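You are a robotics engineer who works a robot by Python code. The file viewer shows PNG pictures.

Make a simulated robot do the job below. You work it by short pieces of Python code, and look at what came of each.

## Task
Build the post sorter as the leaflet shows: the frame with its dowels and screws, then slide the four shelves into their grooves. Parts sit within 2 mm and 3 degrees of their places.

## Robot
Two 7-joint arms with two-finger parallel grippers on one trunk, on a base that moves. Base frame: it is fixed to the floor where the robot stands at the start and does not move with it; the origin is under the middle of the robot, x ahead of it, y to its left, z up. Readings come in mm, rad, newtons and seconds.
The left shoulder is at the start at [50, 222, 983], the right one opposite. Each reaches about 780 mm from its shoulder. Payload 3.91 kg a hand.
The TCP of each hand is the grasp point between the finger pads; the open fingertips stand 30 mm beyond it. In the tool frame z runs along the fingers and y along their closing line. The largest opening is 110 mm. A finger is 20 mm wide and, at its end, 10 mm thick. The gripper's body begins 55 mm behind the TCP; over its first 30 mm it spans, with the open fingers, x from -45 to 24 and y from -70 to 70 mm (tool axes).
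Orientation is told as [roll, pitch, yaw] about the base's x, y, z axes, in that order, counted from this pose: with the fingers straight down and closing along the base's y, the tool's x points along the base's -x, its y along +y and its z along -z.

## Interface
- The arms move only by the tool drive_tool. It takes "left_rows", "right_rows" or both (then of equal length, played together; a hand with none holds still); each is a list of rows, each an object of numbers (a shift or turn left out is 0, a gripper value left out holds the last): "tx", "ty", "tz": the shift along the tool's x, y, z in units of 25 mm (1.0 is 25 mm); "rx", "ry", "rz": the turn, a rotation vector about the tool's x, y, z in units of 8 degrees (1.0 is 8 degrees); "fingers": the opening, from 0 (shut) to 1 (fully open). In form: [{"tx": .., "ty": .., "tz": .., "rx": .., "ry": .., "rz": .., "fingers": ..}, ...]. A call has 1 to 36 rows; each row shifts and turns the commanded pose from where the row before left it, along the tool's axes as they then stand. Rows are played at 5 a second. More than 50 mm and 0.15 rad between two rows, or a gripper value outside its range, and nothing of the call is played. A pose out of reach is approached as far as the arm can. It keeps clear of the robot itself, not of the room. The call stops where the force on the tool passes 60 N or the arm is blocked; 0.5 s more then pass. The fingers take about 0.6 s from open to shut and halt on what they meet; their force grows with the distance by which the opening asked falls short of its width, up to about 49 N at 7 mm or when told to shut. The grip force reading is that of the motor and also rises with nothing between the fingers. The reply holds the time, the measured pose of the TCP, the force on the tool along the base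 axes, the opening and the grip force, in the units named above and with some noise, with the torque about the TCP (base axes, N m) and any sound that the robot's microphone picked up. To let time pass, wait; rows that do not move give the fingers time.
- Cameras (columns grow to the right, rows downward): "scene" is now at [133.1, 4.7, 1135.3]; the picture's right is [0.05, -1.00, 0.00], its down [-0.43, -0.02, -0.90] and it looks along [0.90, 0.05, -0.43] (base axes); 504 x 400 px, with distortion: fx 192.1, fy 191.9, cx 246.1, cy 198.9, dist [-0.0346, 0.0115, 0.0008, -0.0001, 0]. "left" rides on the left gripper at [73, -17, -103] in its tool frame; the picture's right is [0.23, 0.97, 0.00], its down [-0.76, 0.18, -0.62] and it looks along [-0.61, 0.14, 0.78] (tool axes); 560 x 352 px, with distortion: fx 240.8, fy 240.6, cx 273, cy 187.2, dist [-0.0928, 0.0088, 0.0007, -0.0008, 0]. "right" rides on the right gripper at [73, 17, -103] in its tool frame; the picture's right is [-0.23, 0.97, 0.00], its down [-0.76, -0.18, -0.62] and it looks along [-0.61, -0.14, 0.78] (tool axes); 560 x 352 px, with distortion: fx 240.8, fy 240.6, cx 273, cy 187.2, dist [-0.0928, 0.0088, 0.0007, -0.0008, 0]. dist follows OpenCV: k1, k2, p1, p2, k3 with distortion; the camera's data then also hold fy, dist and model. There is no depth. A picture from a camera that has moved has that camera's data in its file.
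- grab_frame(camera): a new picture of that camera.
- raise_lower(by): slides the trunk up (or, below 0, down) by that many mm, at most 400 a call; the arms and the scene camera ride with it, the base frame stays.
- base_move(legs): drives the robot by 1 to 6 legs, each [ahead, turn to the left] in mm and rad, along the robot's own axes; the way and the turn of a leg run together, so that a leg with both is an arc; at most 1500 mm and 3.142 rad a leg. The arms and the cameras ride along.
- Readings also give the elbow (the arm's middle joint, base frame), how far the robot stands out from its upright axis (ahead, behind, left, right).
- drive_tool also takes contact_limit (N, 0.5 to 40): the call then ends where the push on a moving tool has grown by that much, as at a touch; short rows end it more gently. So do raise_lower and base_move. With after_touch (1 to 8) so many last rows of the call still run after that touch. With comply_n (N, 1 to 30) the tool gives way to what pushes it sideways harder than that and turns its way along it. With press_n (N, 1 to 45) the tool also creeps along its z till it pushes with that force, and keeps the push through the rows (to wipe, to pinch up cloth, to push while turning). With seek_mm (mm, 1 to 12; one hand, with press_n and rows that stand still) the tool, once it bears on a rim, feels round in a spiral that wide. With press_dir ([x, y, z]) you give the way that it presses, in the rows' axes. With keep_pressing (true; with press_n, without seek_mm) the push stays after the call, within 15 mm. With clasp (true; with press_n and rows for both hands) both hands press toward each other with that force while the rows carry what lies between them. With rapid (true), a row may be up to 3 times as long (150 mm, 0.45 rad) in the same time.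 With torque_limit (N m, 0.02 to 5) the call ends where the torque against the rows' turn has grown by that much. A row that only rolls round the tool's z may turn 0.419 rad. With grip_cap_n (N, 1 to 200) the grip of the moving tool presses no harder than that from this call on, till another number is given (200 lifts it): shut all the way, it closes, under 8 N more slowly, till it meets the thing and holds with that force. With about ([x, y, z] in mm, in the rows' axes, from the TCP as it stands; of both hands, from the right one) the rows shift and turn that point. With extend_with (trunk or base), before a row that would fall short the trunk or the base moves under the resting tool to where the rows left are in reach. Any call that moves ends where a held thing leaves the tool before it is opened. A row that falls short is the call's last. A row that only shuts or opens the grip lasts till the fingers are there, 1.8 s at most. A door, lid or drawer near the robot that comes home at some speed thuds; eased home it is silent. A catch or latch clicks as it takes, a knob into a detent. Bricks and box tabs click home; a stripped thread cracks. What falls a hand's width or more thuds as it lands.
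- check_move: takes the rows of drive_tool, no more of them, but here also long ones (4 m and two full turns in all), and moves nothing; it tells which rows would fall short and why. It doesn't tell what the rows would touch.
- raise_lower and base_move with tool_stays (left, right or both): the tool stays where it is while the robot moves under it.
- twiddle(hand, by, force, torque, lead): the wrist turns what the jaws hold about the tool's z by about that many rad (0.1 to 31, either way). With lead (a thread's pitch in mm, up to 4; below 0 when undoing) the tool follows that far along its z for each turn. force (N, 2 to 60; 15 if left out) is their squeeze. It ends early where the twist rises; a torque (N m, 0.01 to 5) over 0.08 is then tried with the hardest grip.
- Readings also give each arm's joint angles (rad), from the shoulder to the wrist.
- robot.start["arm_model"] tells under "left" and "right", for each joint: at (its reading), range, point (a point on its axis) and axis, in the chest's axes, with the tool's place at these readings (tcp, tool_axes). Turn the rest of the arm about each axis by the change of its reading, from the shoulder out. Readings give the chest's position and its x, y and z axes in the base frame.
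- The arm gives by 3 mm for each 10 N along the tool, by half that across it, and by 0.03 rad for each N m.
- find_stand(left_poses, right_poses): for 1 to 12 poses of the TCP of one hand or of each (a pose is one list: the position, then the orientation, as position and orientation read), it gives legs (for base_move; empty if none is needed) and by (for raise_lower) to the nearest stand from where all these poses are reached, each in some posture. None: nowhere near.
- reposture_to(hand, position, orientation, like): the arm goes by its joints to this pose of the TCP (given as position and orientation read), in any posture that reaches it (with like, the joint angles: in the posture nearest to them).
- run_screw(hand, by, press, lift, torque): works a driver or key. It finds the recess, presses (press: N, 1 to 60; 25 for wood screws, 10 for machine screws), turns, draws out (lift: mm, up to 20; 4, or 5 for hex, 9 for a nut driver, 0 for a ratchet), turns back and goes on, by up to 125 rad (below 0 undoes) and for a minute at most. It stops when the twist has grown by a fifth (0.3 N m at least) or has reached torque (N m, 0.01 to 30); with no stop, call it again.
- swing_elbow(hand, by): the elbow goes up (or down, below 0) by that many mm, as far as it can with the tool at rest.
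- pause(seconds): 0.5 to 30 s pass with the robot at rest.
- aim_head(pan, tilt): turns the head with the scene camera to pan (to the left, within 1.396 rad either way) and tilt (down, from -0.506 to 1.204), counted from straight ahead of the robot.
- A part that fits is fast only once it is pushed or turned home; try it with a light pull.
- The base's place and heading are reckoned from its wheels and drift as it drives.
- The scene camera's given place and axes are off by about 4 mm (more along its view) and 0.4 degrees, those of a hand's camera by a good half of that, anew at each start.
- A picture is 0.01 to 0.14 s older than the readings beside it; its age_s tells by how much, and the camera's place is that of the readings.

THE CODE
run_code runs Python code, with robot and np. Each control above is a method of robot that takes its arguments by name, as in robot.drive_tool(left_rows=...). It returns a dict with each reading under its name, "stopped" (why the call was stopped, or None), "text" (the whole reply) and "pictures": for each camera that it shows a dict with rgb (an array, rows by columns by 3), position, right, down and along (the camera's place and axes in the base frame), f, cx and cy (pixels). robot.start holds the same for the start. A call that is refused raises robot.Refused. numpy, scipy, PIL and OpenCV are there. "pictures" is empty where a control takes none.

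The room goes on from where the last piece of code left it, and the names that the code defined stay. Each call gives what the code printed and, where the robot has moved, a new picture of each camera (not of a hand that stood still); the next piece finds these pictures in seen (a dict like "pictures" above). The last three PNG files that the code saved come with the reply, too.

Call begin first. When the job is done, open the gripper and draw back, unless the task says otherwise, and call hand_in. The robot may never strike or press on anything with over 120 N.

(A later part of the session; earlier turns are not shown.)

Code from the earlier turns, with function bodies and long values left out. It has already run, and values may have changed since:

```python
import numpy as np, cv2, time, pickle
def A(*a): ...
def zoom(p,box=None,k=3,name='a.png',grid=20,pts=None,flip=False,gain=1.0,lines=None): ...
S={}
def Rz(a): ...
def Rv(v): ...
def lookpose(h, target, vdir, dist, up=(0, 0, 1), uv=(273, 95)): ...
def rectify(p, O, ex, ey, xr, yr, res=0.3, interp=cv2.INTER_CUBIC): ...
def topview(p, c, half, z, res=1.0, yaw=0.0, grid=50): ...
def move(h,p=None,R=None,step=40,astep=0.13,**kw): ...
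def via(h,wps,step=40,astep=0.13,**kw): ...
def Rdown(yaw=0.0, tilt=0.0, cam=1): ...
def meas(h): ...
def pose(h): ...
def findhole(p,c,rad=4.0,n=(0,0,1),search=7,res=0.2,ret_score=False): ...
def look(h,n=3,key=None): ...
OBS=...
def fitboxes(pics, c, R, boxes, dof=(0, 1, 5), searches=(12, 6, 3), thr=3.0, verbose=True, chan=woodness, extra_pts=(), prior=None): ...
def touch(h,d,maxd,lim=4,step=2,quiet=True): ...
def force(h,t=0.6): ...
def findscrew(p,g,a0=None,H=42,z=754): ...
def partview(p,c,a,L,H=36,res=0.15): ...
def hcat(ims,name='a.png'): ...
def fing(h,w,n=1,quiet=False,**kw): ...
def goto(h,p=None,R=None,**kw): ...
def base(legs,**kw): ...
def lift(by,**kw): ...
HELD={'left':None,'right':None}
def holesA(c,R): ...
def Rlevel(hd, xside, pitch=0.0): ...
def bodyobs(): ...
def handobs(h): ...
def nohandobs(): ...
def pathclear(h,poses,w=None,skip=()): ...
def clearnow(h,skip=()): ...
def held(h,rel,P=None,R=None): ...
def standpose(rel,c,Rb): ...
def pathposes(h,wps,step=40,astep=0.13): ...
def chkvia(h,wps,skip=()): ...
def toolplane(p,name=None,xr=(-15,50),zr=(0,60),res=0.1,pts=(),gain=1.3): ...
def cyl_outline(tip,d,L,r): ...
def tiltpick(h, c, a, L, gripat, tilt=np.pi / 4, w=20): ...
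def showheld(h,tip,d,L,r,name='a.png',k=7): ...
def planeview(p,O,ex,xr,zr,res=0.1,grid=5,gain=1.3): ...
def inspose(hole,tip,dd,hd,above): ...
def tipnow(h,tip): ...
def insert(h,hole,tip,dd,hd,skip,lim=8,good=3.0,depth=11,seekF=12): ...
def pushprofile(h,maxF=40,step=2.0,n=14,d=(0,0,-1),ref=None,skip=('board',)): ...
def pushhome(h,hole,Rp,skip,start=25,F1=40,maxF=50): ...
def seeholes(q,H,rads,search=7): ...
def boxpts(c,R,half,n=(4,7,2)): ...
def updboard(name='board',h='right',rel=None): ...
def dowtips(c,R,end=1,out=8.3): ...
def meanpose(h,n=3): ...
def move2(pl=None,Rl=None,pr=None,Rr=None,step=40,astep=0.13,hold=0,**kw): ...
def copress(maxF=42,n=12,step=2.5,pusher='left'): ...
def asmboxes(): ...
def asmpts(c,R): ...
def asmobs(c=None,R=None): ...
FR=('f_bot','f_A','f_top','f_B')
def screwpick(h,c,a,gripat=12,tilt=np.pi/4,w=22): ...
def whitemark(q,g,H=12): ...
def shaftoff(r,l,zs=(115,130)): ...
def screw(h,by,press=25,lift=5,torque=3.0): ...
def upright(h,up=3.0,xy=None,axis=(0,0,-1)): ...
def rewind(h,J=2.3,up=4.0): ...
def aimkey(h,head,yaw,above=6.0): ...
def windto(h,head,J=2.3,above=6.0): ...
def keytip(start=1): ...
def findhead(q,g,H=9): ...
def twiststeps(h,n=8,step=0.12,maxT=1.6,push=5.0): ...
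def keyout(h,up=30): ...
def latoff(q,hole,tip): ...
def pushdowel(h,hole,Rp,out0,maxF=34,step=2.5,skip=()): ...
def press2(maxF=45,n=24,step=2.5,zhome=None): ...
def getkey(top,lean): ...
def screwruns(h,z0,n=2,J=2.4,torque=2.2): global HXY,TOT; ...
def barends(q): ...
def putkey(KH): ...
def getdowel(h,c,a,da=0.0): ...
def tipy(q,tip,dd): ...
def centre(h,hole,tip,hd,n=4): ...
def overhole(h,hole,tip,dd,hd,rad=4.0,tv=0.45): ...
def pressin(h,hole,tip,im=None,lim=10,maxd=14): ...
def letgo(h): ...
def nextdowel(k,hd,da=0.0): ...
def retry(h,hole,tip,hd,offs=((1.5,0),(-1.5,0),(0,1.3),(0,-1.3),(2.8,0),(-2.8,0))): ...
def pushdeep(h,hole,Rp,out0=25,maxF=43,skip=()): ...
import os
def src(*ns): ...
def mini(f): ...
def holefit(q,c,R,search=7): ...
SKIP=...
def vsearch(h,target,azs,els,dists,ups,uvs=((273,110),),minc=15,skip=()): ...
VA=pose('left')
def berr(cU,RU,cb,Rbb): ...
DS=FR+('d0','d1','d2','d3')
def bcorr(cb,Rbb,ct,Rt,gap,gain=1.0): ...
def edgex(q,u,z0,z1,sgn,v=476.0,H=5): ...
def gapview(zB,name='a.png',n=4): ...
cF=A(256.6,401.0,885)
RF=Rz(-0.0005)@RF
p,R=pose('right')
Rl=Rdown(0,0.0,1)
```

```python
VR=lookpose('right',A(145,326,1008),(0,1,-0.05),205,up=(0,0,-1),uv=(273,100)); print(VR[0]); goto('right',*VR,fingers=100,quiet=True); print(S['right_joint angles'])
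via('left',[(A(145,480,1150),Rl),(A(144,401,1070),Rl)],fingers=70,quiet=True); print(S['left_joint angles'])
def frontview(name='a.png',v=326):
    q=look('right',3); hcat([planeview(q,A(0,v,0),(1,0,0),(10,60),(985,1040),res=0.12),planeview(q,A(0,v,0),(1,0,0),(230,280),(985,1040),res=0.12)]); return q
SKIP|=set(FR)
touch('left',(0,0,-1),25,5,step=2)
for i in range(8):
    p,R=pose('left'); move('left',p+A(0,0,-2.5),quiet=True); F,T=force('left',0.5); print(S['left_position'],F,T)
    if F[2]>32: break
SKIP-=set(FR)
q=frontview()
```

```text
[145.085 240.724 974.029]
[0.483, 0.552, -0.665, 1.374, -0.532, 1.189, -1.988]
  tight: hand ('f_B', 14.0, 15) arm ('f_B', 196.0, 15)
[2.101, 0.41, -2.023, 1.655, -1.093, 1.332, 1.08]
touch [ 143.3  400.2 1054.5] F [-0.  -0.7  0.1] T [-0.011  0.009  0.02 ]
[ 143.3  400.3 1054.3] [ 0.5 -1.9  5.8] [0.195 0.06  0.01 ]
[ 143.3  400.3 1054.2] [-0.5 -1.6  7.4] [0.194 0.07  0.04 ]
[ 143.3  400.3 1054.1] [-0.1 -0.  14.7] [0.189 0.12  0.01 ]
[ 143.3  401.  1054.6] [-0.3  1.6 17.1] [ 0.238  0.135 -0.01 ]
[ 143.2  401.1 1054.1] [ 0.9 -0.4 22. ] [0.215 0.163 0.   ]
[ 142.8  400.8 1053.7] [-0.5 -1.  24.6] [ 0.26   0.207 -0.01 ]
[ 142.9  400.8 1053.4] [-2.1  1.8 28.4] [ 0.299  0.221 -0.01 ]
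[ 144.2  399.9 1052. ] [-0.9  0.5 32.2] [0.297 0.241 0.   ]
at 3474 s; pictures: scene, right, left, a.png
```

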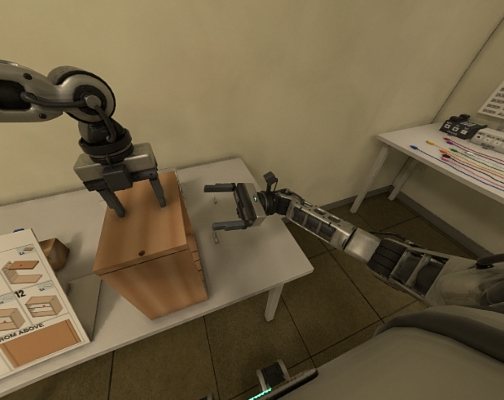

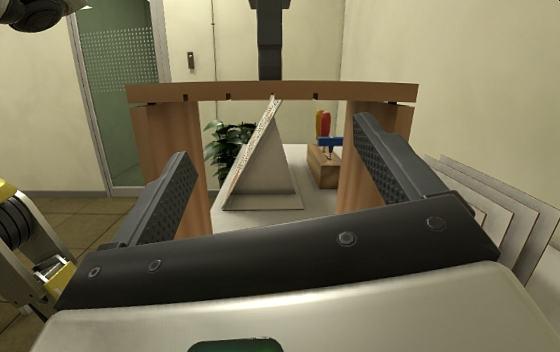

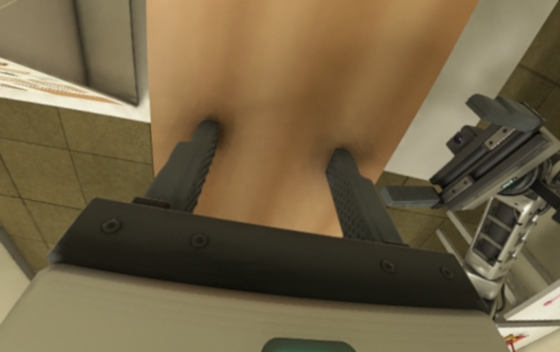

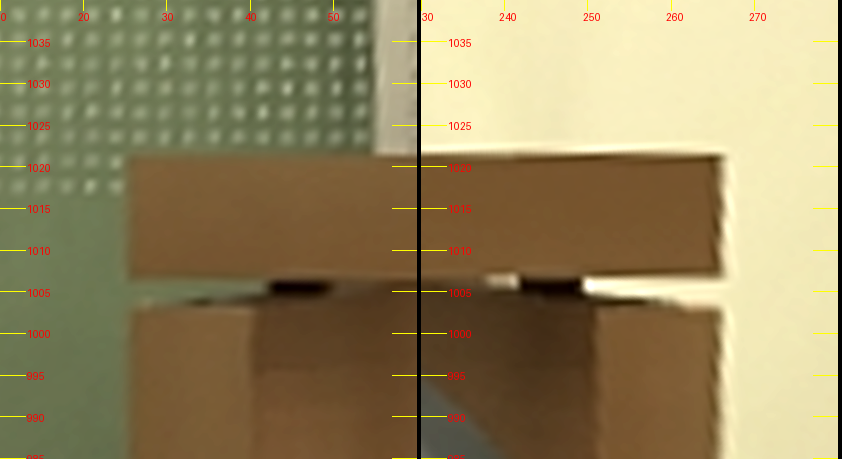

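```python
def pushend(h,u,Rp,Fmax=38,v=401):
    SKIP.update(FR)
    try:
        P,_=meas(h); move(h,A(P[0],P[1],1068),step=5,quiet=True); move(h,A(u,v,1066),Rp,quiet=True)
        touch(h,(0,0,-1),25,5,step=2)
        for i in range(14):
            p,R=pose(h); move(h,p+A(0,0,-2.5),quiet=True); F,T=force(h,0.5)
            if F[2]>Fmax: break
        print(S[h+'_position'],F,T)
    finally: SKIP.difference_update(FR)
pushend('left',38,Rl,30); q=frontview(); os.replace('a.png','b.png')
pushend('left',252,Rdown(0,0.15,1),38); q=frontview()
```

```text
touch [  37.6  400.2 1052.4] F [ 0.2  0.  -0.9] T [ 0.021 -0.008 -0.01 ]
[  37.7  400.  1050.7] [-2.4  3.6 36. ] [ 0.017  0.132 -0.01 ]
touch [ 252.1  401.2 1054.7] F [-1.2  0.5  0.3] T [0.017 0.032 0.   ]
[ 252.5  402.7 1050.1] [ 2.9  3.8 41.3] [ 0.311  0.102 -0.1  ]
at 3503 s; pictures: scene, left, b.png, a.png
```

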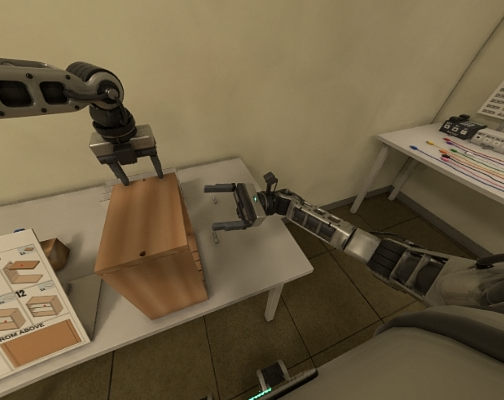

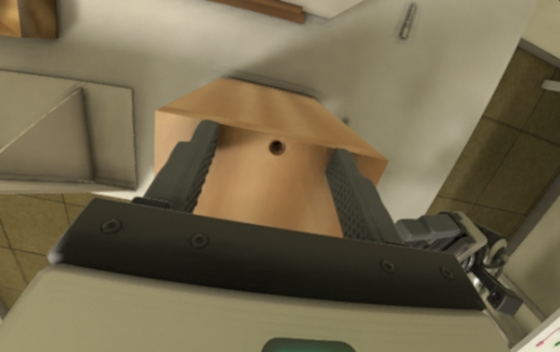

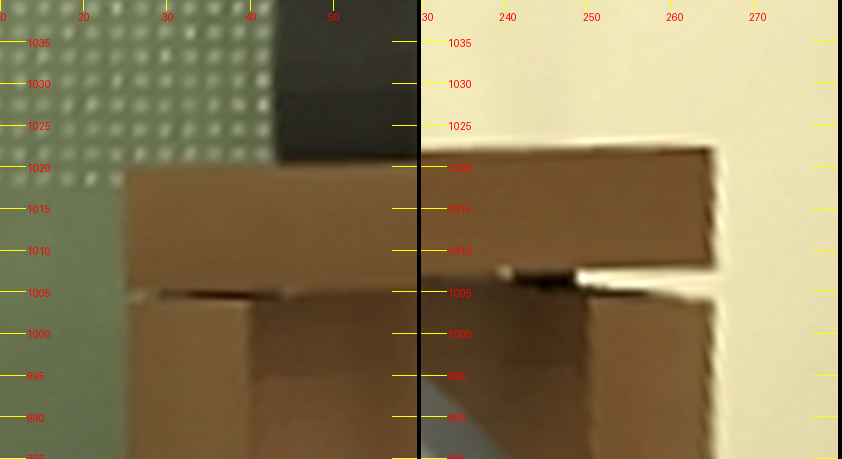

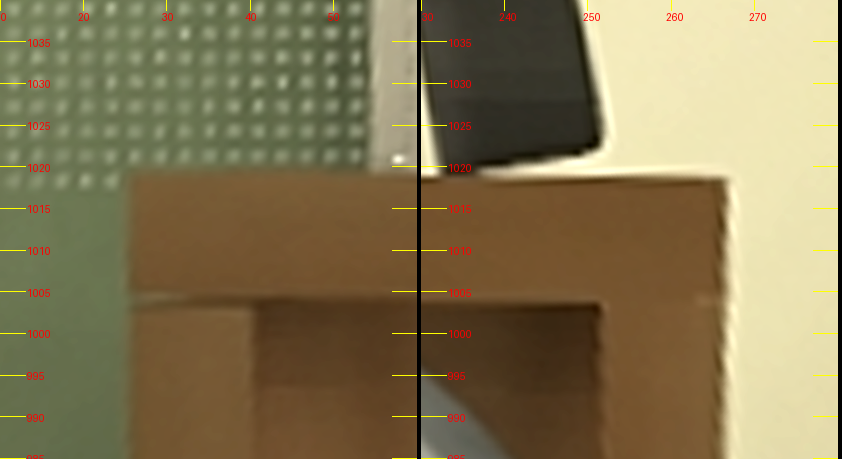

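```python
pushend('left',38,Rl,40); 
SKIP.update(FR); P,_=meas('left'); move('left',A(P[0],P[1],1075),step=5,quiet=True); SKIP.difference_update(FR)
asmobs(cF,RF); q=frontview(); os.replace('a.png','b.png'); qf=q
via('left',[(A(145,480,1130),Rl),(A(140,560,1120),VA[1]),VA],fingers=10,quiet=True); gapview(1005)
qa=look('left',3); fitboxes([qa],cF,RF,asmboxes(),dof=(0,1,5),searches=(5,3)); fitboxes([qf],cF,RF,asmboxes(),dof=(0,1,5),searches=(5,3));
```

```text
touch [  37.   401.4 1050.8] F [ 0.5 -0.4  0.3] T [-0.004  0.04   0.01 ]
[  36.8  400.7 1050.3] [-1.9  4.5 44. ] [ 0.23   0.305 -0.04 ]
[ 25.03  25.22 265.04 264.84] du 0.01 dv 0.33
fit [257.4 401.4 885. ] rot [-1.571  0.     1.572] n 73 med 0.33 sd [0.11 0.26 0.16]
fit [257.5 400.4 885. ] rot [-1.571  0.     1.572] n 49 med 0.29 sd [0.1  0.24 0.16]
at 3526 s; pictures: scene, left, b.png, a.png
```

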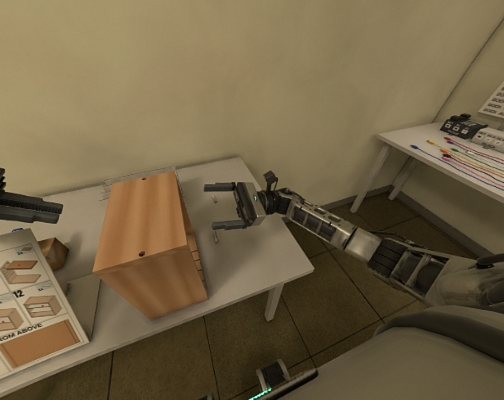

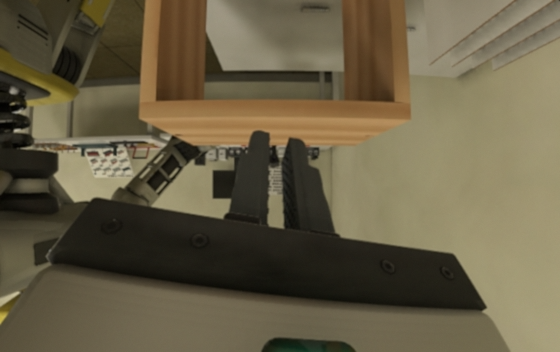

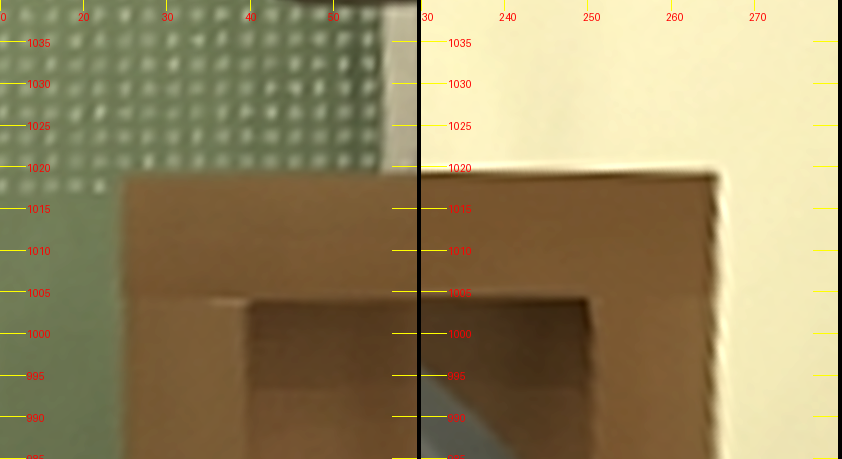

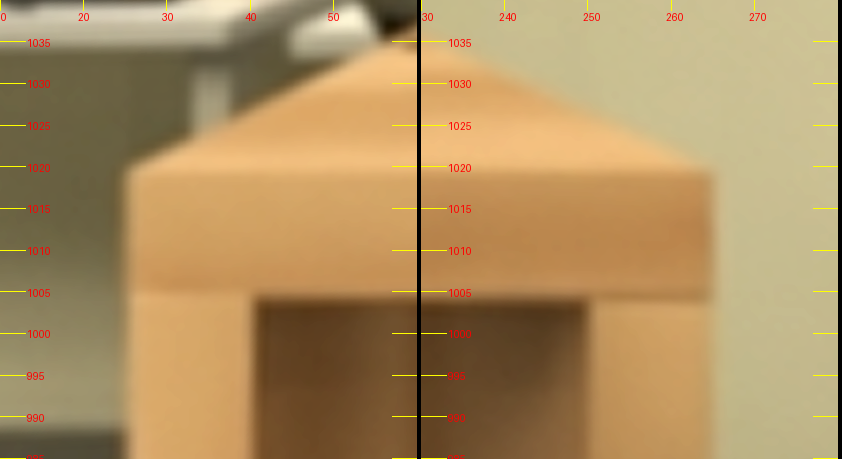

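```python
via('left',[(A(140,560,1120),VA[1]),(A(200,470,1130),Rdown(0,0.15,1))],fingers=30,quiet=True)
move('left',A(254,435,1080),quiet=True); 
SKIP.update(FR)
touch('left',(0,0,-1),40,5,step=2)
for i in range(14):
    p,R=pose('left'); move('left',p+A(0,0,-2.5),quiet=True); F,T=force('left',0.5)
    if F[2]>38: break
print(S['left_position'],F); P,_=meas('left'); move('left',A(P[0],P[1],1075),step=5,quiet=True); SKIP.difference_update(FR)
move('left',A(170,540,1150),Rdown(0,0.1,1),quiet=True)
cF=A(257.4,400.9,885); asmobs(cF,RF)
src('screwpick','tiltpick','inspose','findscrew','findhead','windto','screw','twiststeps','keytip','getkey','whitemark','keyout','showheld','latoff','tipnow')
for n in('screwpick','tiltpick','inspose','findscrew','findhead','windto','screw','twiststeps','keytip','getkey','whitemark','keyout'): print(n,globals()[n].__code__.co_filename,globals()[n].__code__.co_firstlineno,end='; ')
```

```text
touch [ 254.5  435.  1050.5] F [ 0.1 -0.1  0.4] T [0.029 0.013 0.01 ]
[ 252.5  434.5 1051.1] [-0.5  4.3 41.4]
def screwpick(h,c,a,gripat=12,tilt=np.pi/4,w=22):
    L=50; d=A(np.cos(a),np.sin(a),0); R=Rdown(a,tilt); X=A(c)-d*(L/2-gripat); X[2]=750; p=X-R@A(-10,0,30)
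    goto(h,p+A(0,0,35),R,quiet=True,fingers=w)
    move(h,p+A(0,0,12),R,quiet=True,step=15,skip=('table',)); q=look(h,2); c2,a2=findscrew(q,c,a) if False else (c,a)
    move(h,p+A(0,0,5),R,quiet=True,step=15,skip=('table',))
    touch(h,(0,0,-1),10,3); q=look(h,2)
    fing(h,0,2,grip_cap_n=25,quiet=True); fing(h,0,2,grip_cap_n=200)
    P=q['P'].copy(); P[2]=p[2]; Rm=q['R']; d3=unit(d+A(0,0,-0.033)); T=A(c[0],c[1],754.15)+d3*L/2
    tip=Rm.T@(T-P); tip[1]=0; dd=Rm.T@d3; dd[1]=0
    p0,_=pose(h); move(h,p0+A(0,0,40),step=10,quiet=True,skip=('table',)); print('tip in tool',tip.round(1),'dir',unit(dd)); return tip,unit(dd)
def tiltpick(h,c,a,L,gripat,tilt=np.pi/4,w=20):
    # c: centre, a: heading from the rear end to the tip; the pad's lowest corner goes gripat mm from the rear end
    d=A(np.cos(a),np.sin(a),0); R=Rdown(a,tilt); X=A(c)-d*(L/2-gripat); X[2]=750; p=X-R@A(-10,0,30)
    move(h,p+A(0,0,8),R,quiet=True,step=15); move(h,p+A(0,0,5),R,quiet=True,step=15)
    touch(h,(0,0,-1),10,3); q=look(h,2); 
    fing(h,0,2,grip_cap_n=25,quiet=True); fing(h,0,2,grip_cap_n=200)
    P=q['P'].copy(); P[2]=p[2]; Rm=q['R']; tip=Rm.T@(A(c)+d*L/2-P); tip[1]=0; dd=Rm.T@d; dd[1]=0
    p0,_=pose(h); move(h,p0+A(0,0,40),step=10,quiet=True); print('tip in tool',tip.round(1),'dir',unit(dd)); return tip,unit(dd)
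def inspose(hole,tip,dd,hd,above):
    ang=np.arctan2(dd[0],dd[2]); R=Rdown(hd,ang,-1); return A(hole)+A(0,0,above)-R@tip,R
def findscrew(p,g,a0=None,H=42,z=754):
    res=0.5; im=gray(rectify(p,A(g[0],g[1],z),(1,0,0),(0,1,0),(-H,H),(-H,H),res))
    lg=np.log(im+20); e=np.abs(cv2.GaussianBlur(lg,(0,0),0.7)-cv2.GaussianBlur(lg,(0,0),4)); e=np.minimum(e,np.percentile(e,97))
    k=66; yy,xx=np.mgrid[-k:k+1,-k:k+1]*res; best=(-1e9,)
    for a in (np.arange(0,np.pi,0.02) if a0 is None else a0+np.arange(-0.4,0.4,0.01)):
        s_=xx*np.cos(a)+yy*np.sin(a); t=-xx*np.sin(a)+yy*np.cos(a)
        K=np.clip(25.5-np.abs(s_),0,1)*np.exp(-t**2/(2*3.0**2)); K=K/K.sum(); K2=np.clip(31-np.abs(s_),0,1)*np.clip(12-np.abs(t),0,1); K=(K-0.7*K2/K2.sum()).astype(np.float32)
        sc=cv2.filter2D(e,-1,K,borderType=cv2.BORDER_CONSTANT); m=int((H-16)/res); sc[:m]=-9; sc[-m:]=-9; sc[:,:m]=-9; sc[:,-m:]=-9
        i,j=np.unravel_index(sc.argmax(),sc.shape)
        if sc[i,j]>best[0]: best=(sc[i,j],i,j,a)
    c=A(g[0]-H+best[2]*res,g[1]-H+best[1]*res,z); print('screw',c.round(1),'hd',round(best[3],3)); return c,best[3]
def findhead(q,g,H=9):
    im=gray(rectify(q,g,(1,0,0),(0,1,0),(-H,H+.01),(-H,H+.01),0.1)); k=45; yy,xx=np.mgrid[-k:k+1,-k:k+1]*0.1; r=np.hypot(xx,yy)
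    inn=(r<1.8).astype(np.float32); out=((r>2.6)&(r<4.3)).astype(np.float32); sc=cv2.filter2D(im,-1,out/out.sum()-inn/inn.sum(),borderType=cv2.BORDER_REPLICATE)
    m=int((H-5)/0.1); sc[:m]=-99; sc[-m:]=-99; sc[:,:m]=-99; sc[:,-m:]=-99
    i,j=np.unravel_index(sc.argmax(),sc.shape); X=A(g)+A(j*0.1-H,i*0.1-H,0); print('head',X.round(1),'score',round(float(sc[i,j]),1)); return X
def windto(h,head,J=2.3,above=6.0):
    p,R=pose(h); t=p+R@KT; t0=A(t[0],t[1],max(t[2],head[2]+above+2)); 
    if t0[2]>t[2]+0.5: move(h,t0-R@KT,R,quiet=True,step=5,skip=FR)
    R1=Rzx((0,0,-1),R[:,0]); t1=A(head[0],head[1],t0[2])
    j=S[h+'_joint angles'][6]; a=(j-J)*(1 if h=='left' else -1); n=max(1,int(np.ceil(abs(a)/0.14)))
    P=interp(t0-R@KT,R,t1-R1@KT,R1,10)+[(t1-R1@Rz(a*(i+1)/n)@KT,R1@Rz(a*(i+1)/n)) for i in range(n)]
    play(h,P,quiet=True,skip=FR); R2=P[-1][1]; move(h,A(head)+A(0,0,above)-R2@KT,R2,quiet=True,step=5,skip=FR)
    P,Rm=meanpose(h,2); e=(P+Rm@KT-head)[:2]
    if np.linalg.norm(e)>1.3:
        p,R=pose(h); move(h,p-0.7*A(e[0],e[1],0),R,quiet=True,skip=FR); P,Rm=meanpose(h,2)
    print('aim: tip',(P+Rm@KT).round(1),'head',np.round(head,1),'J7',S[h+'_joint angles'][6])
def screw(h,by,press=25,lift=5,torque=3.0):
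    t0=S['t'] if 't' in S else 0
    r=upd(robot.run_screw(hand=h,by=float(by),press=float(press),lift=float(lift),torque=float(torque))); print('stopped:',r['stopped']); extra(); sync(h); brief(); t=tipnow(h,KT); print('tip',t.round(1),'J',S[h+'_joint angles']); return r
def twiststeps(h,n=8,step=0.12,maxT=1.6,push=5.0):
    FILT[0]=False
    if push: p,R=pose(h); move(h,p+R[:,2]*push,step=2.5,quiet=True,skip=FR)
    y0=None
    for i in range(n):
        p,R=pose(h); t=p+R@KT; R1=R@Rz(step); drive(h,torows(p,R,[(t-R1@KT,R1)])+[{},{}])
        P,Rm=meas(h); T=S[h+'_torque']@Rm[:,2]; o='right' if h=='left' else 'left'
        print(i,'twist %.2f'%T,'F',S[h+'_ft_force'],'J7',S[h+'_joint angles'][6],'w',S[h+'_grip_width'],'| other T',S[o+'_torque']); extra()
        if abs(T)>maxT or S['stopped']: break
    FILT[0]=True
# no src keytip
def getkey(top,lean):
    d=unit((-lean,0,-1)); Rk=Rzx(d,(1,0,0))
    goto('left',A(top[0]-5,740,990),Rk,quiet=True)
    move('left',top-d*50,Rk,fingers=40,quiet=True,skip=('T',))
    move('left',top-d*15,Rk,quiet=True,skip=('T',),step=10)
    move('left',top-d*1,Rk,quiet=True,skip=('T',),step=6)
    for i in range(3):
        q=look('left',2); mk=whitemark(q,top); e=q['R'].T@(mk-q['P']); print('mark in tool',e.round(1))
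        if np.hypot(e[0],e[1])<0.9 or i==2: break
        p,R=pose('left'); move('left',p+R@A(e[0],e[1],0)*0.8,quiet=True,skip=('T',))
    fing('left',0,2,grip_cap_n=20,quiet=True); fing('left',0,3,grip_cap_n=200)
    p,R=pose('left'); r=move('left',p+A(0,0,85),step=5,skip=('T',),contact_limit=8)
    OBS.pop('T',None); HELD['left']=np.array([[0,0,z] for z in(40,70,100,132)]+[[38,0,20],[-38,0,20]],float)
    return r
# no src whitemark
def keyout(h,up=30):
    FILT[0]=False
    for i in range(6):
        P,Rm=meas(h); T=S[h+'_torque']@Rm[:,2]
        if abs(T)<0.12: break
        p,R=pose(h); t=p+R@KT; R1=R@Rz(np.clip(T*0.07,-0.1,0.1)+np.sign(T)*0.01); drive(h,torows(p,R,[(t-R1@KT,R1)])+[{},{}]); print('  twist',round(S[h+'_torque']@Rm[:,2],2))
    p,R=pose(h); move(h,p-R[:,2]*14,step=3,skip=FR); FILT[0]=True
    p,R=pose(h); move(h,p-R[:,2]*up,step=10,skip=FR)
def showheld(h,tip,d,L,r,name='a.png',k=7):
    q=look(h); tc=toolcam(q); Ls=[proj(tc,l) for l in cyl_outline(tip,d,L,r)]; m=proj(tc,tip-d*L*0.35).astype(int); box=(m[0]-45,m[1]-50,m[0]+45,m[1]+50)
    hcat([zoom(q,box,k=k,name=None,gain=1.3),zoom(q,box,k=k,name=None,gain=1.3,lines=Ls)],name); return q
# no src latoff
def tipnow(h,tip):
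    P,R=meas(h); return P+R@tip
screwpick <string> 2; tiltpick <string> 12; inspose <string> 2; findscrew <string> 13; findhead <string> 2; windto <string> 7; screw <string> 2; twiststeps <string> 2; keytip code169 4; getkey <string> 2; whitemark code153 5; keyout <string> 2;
at 3547 s; pictures: scene, left
```

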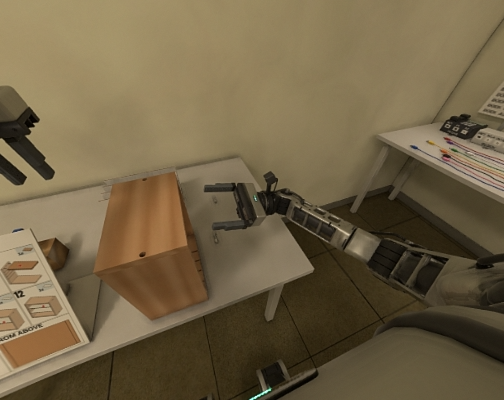

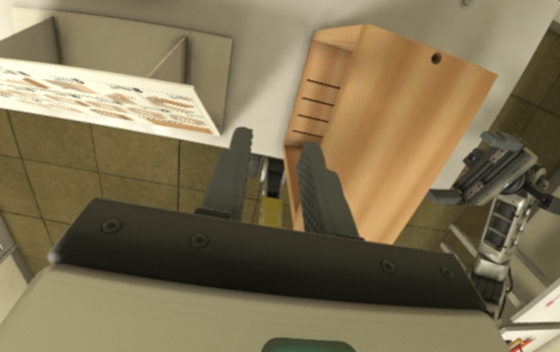

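```python
move('right',A(120,170,1000),quiet=True)
base([[97,0]])
goto('right',A(190,190,900),Rdown(0.15,0.5,1),quiet=True,fingers=70); print(S['right_joint angles'],S['right_elbow'])
q=look('right',3); topview(q,A(300,240,0),(170,90),754,res=0.5).save('a.png')
c1,R1=fitboxes([q],cF,RF,asmboxes(),dof=(0,1,5),searches=(8,5,3)); q2=look('left',3); fitboxes([q2],cF,RF,asmboxes(),dof=(0,1,5),searches=(8,5,3));
```

```text
base [-206.651  317.441   -0.003] chest [-206.   319.  1180.8]
[0.881, 0.773, -1.276, 2.234, -2.545, 1.51, 1.189] [  21.  -98. 1041.]
fit [257.5 401.7 885. ] rot [-1.571 -0.     1.569] n 29 med 0.09 sd [0.1  0.17 0.15]
fit [257.9 402.4 885. ] rot [-1.571 -0.     1.569] n 67 med 0.21 sd [0.13 0.26 0.19]
at 3555 s; pictures: scene, right, left, a.png
```

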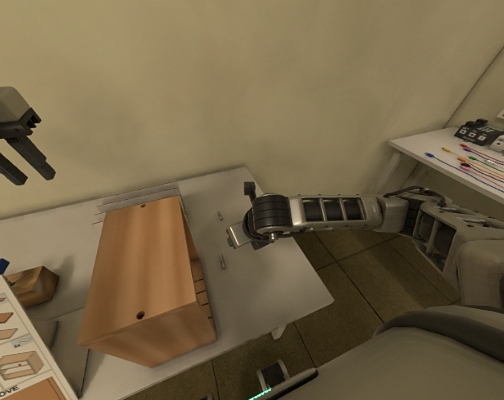

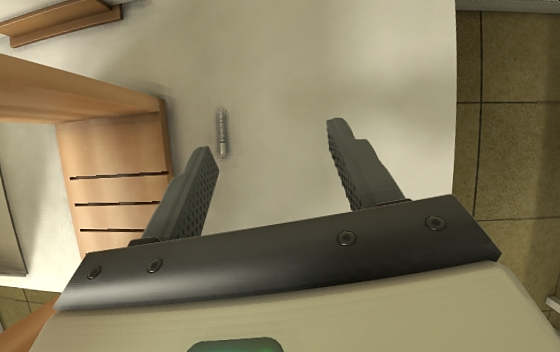

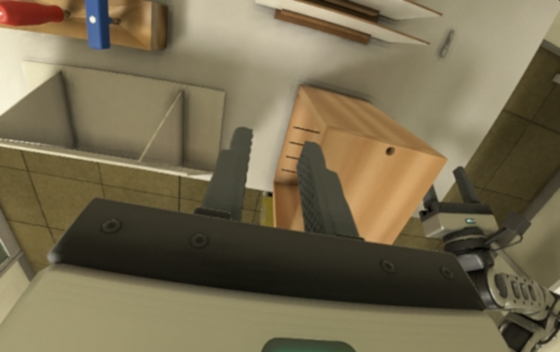

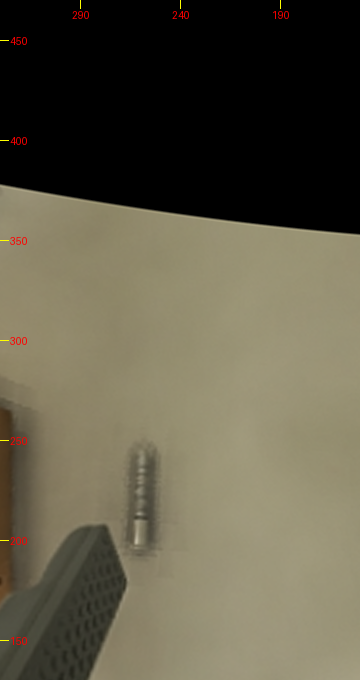

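```python
cF=A(257.6,401.9,885); RF=Rz(-0.001)@RF; asmobs(cF,RF)
move('right',A(195,240,850),Rdown(0.1,0.7,1),fingers=70,quiet=True); print(S['right_joint angles']); clearnow('right')
q=look('right',3); c,a=findscrew(q,A(220,259,754),0.0); partview(q,c,a,50)
L=50; d=A(np.cos(a),np.sin(a),0)
for da in(0,0.1,0.2):
    R=Rdown(a+da,np.pi/4); X=A(c)-d*13; X[2]=750; p=X-R@A(-10,0,30); chkvia('right',[(p+A(0,0,35),R),(p+A(0,0,3),R)],skip=('table',))
```

```text
[1.157, 0.574, -1.85, 2.112, -2.861, 1.382, 1.695]
right hand ('f_bot', 51.2) arm ('f_B', 61.5) elbow [  80.  -50. 1069.] [1.157, 0.574, -1.85, 2.112, -2.861, 1.382, 1.695]
screw [217.  256.5 754. ] hd -0.05
3 (('f_A', 20.0, 2), ('f_top', 26.8, 1)) every row is in reach
3 (('f_A', 21.9, 2), ('f_top', 41.2, 2)) every row is in reach
2 (('f_A', 23.2, 1), ('f_top', 46.0, 1)) right hand would fall short: row 2 (row 2: joint 3, 5 at its end (1 is at the shoulder); short by 22.0 mm and 0.017 rad; another posture of the arm reaches the last pose; with extend_with the robot looks for a place from which the
at 3557 s; pictures: scene, right
```

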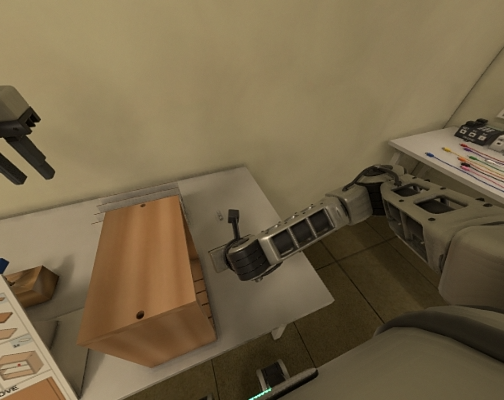

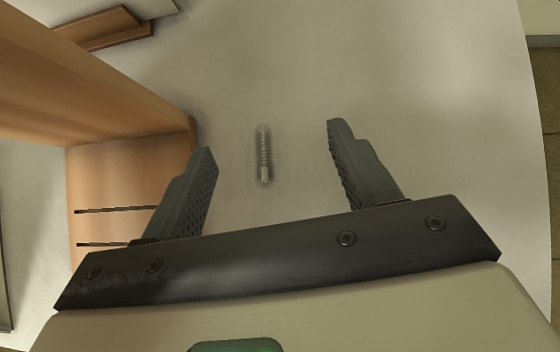

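```python
a0=partview(q,c,a,50)
lift(-110,tool_stays='both'); print(S['right_joint angles'],S['right_elbow']); clearnow('right')
q=look('right',4); c,a=findscrew(q,A(220,259,754),0.0); a1=partview(q,c,a,50); hcat([a0,a1])
```

```text
chest [-206.5  319.1 1070.2]
[1.367, 0.609, -1.679, 2.3, -2.546, 1.545, 1.623] [  91.  -59. 1017.]
right hand ('f_bot', 49.9) arm ('f_B', 61.6) elbow [  91.  -59. 1017.] [1.367, 0.609, -1.679, 2.3, -2.546, 1.545, 1.623]
screw [216.5 255.5 754. ] hd -0.08
at 3560 s; pictures: scene, a.png
```

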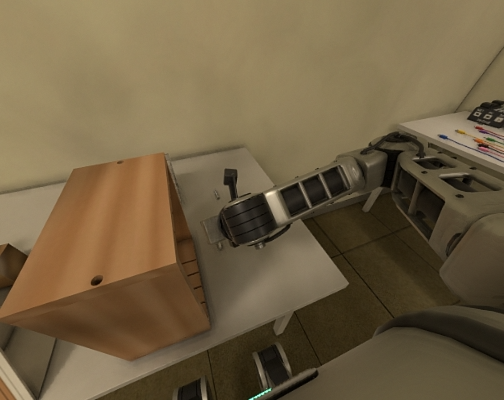

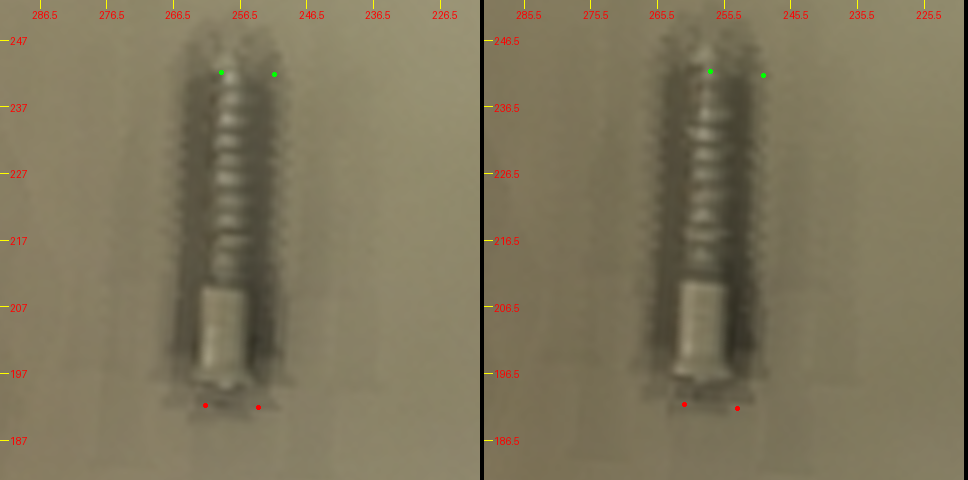

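```python
c=A(220.3,258.6,754); a=-0.018
tip,dd=screwpick('right',c,a); tip=tip+1.5*A(0.707,0,-0.707); q=showheld('right',tip,dd,50,3.5); print(S['right_joint angles'])
```

```text
tight: hand ('f_A', 30.5, 1) arm ('f_top', 30.6, 1)
  tight: hand ('f_top', 32.6, 1) arm ('f_top', 30.5, 1)
  tight: hand ('f_top', 32.6, 0) arm ('f_top', 30.6, 0)
touch [194.6 259.2 779.9] F [-0.3 -0.3 -0.9] T [ 0.014 -0.039 -0.01 ]
R p [194.6 259.1 780. ] o [-0.008  0.782  3.118] F [-0.3  0.6  0.6] T [0.018 0.022 0.01 ] w 5.4 g 49.1 
  tight: hand ('f_top', 33.3, 0) arm ('f_top', 31.3, 0)
tip in tool [18.2  0.  53.3] dir [0.686 0.    0.728]
[1.286, 0.464, -1.766, 2.224, -2.731, 1.67, 1.813]
at 3569 s; pictures: scene, right, a.png
```

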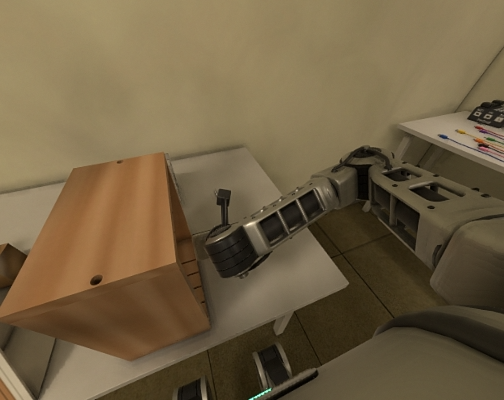

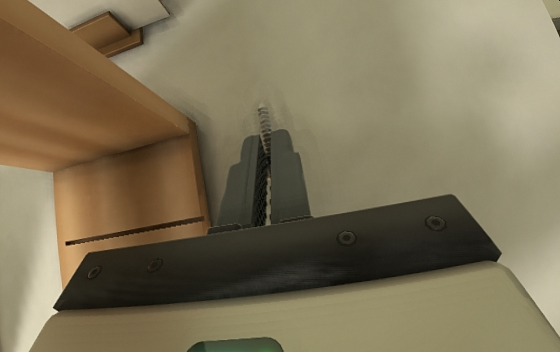

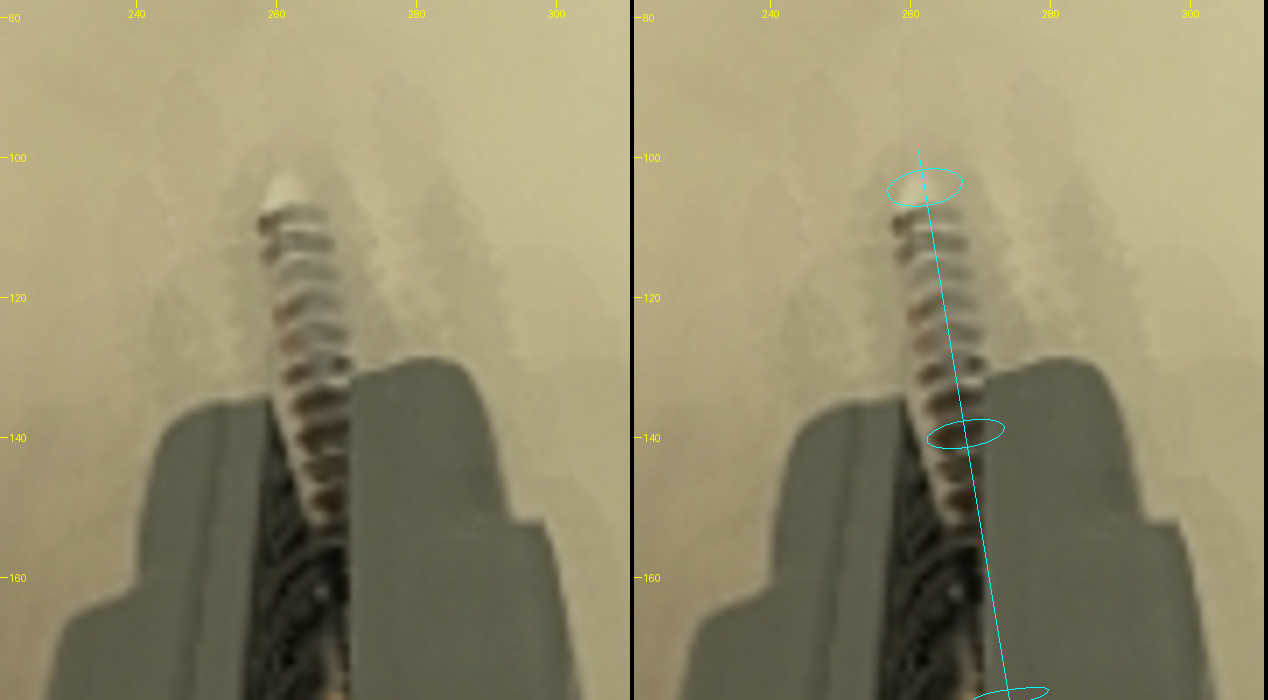

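```python
HELD['right']=np.array([tip])
move('right',A(230,185,900),Rdown(0,0.5,1),quiet=True); move('left',A(230,600,1130),quiet=True); lift(130)
move('right',A(230,200,1110),Rdown(0.3,0.2,1),quiet=True); print(S['right_joint angles'])
goto('right',A(220,270,1125),Rdown(1.25,0.35,-1),quiet=True); print(S['right_joint angles'])
HS=[cF+RF@A(0,-135,z) for z in(0,225)]; print(HS)
hole,im=overhole('right',HS[0],tip,dd,1.25,rad=4.5); im.save('a.png'); print(hole,tipnow('right',tip))
```

```text
chest [-205.4  319.5 1199.9]
[1.672, 0.663, -1.365, 1.892, -1.574, 1.676, 0.927]
[2.197, 0.538, -1.998, 1.838, -1.023, 1.025, 3.005]
[array([ 257.6,  401.9, 1020. ]), array([  32.601,  402.457, 1020.   ])]
hole seen [ 257.1  400.  1020. ] [2.096, 0.105, -2.037, 1.477, -0.922, 0.827, 3.011]
  lateral 0.1 along -1.9 (np.float64(0.3), np.float64(-4.3))
  lateral 0.5 along 1.3 (np.float64(0.6), np.float64(-2.2))
  lateral -0.4 along -0.4 (np.float64(-0.3), np.float64(-3.0))
[ 257.283  400.747 1020.   ] [ 257.741  401.218 1023.376]
at 3585 s; pictures: scene, right, left, a.png
```

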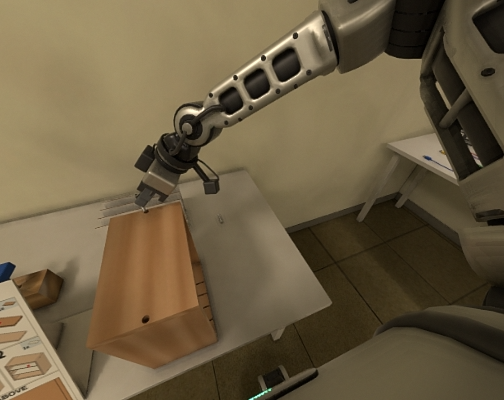

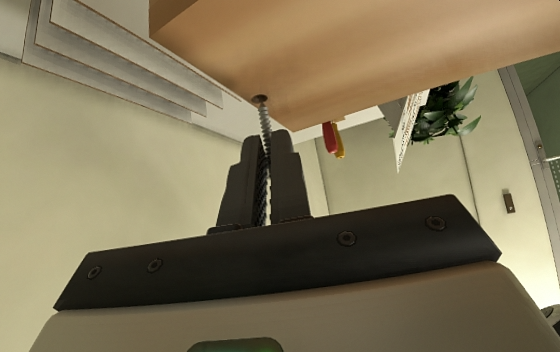

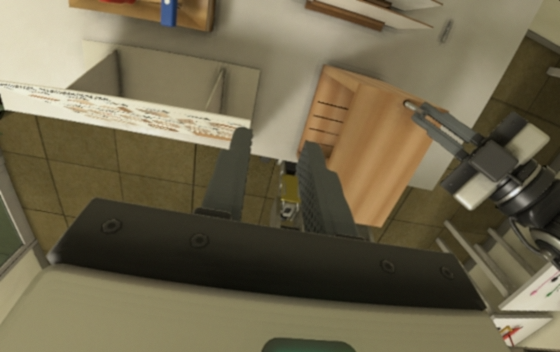

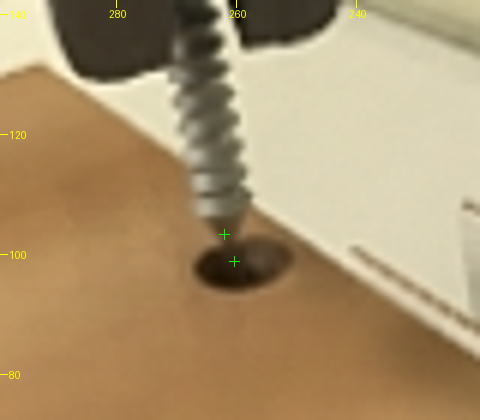

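```python
p,R=pose('right'); print(R[:,1]); q=look('right',3); print(findhole(q,hole,5.0,search=4), findhole(q,hole,4.5,search=4))
dep=pressin('right',hole,tip,lim=6,maxd=26); print(S['right_joint angles'])
```

```text
[-0.95   0.314  0.001]
[ 257.302  399.694 1020.   ] [ 256.751  399.126 1020.   ]
touch [ 250.4  381.4 1067.7] F [-0.8 -1.4  0.3] T [-0.067  0.064 -0.05 ]
tip [ 257.2  402.1 1016.6] depth 3.4 F [ 0.1 -0.5  0.3]
[2.173, 0.232, -2.293, 1.773, -0.679, 0.251, 2.744]
at 3589 s; pictures: scene, right, a.png
```

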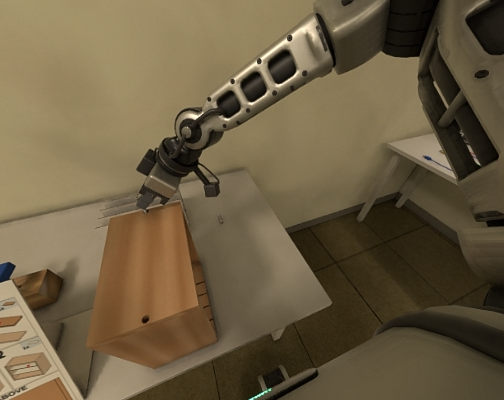

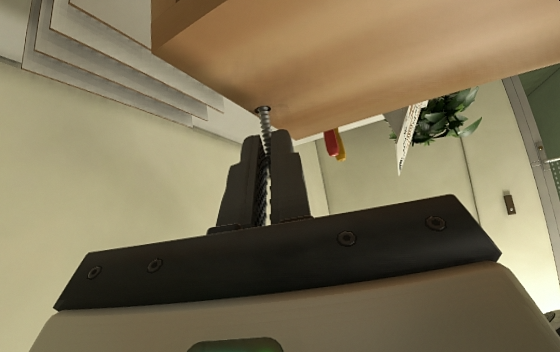

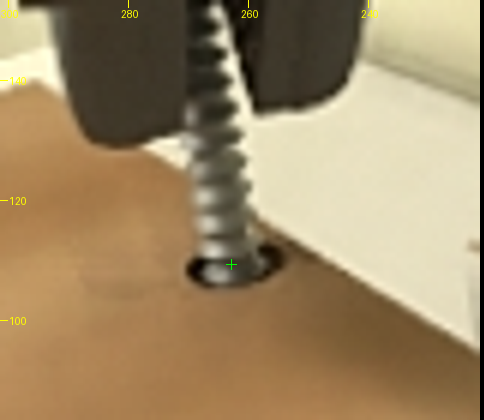

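```python
P,Rm=meanpose('right',2); p,R=pose('right'); move('right',p+A(0.7,-1.8,1.0),quiet=True,skip=FR); print(tipnow('right',tip).round(1),force('right'))
dep=pressin('right',hole,tip,lim=6,maxd=20)
```

```text
[ 257.2  400.6 1014.7] (array([ 0.1, -0.1,  0.9]), array([ 0.005,  0.051, -0.01 ]))
touch [ 250.4  379.8 1054.7] F [-1.3  1.   0.3] T [0.052 0.086 0.04 ]
tip [ 257.   400.8 1003.7] depth 16.3 F [-1.7  1.6  0.2]
at 3595 s; pictures: scene, right, a.png
```

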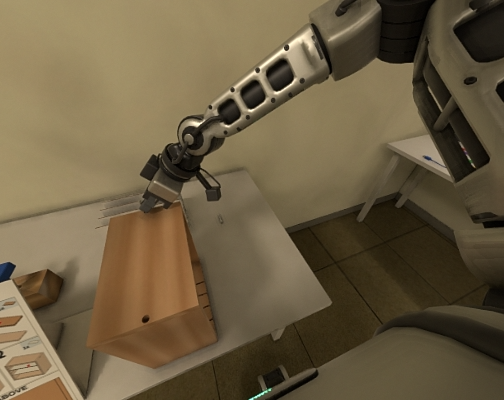

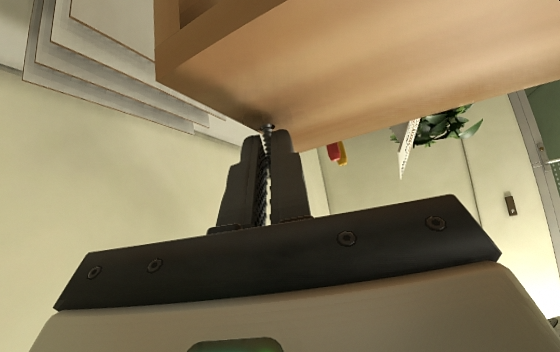

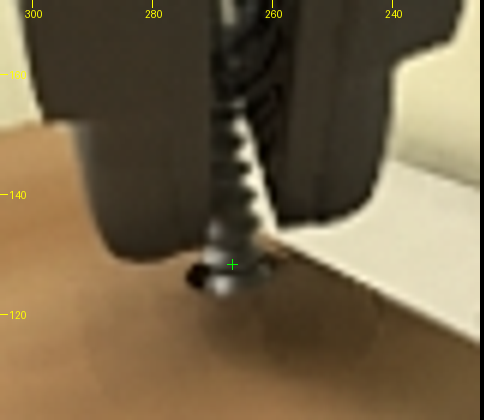

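```python
p,R=pose('right'); move('right',p+A(-0.6,0.6,0),quiet=True,skip=FR)
dep=pressin('right',hole,tip,lim=7,maxd=6)
```

```text
touch [ 249.9  380.3 1054.3] F [-1.   0.3  1.2] T [0.049 0.015 0.   ]
tip [ 258.2  401.4 1002.5] depth 17.5 F [0.9 0.2 2.2]
at 3598 s; pictures: scene, a.png
```

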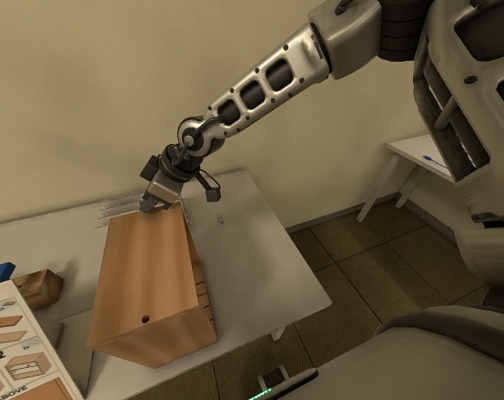

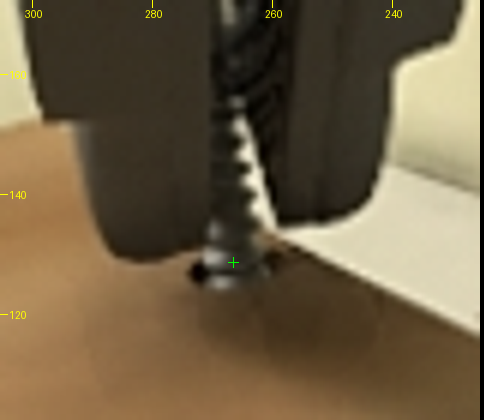

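```python
HELD['right']=None; letgo('right'); OBS['s0']=(HS[0]+A(0,0,16),np.eye(3),A(5,5,16))
q=look('right',2); zoom(q,(200,20,360,180),k=4,flip=True,name='b.png')
move('right',A(220,270,1125),Rdown(1.25,0.35,-1),quiet=True)
goto('right',A(230,200,1110),Rdown(0.3,0.2,1),quiet=True); print(S['right_joint angles'])
move('left',A(230,600,1230),quiet=True); lift(-100)
move('right',A(340,200,900),Rdown(0.1,0.55,1),quiet=True,fingers=70); move('right',A(385,208,845),Rdown(0.05,0.7,1),quiet=True); print(S['right_joint angles']); clearnow('right')
q=look('right',4); c,a=findscrew(q,A(410,216,754),0.0); partview(q,c,a,50).save('a.png')
```

```text
[2.272, 0.571, -2.103, 1.885, -1.192, 1.18, 0.824]
chest [-206.2  318.3 1098.3]
[1.714, 0.405, -2.157, 1.552, -2.246, 0.819, 1.527]
right hand ('shelves', 71.3) arm ('f_bot', 88.3) elbow [ 121.   -9. 1129.] [1.714, 0.405, -2.157, 1.552, -2.246, 0.819, 1.527]
screw [409.5 214.  754. ] hd -0.01
Traceback (most recent call last):
  File "code307", line 7, in <module>
    q=look('right',4); c,a=findscrew(q,A(410,216,754),0.0); partview(q,c,a,50).save('a.png')
                                                            ^^^^^^^^^^^^^^^^^^^^^^^
AttributeError: 'numpy.ndarray' object has no attribute 'save'. Did you mean: 'ravel'?
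at 3613 s; pictures: scene, right, left, b.png
```

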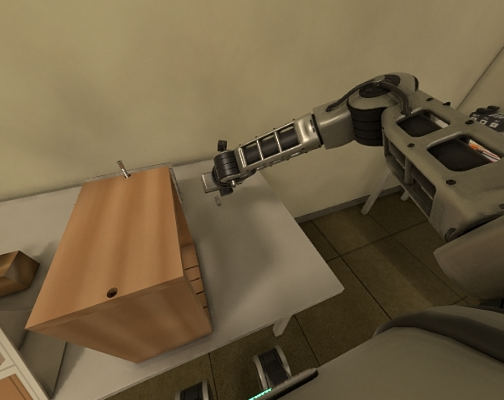

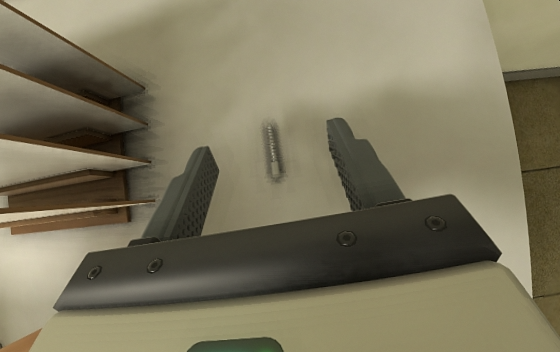

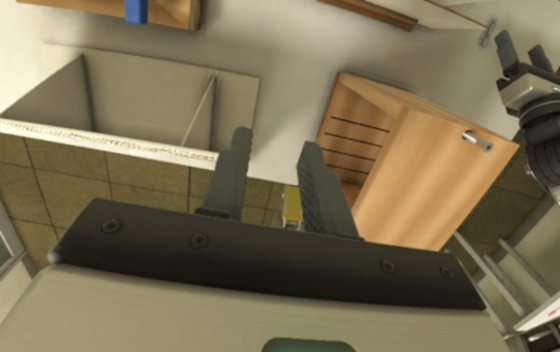

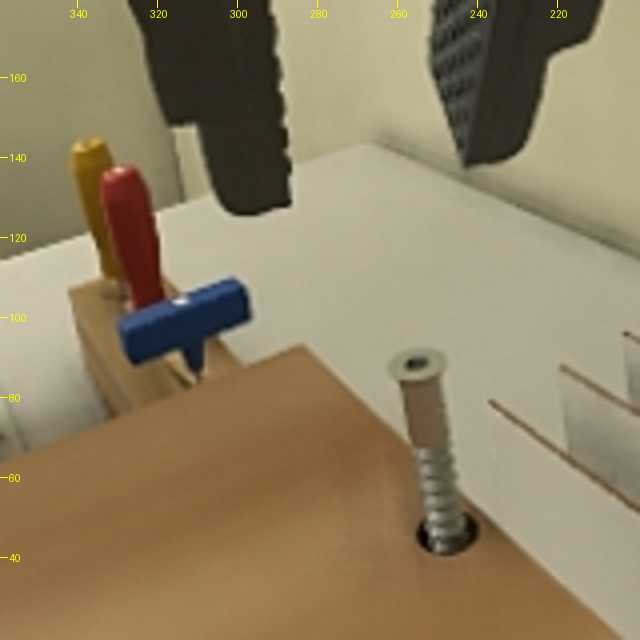

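```python
hcat([partview(q,c,a,50)]); print(c,a)
```

```text
[409.5 214.  754. ] -0.009999999999999676
at 3613 s; pictures: a.png
```

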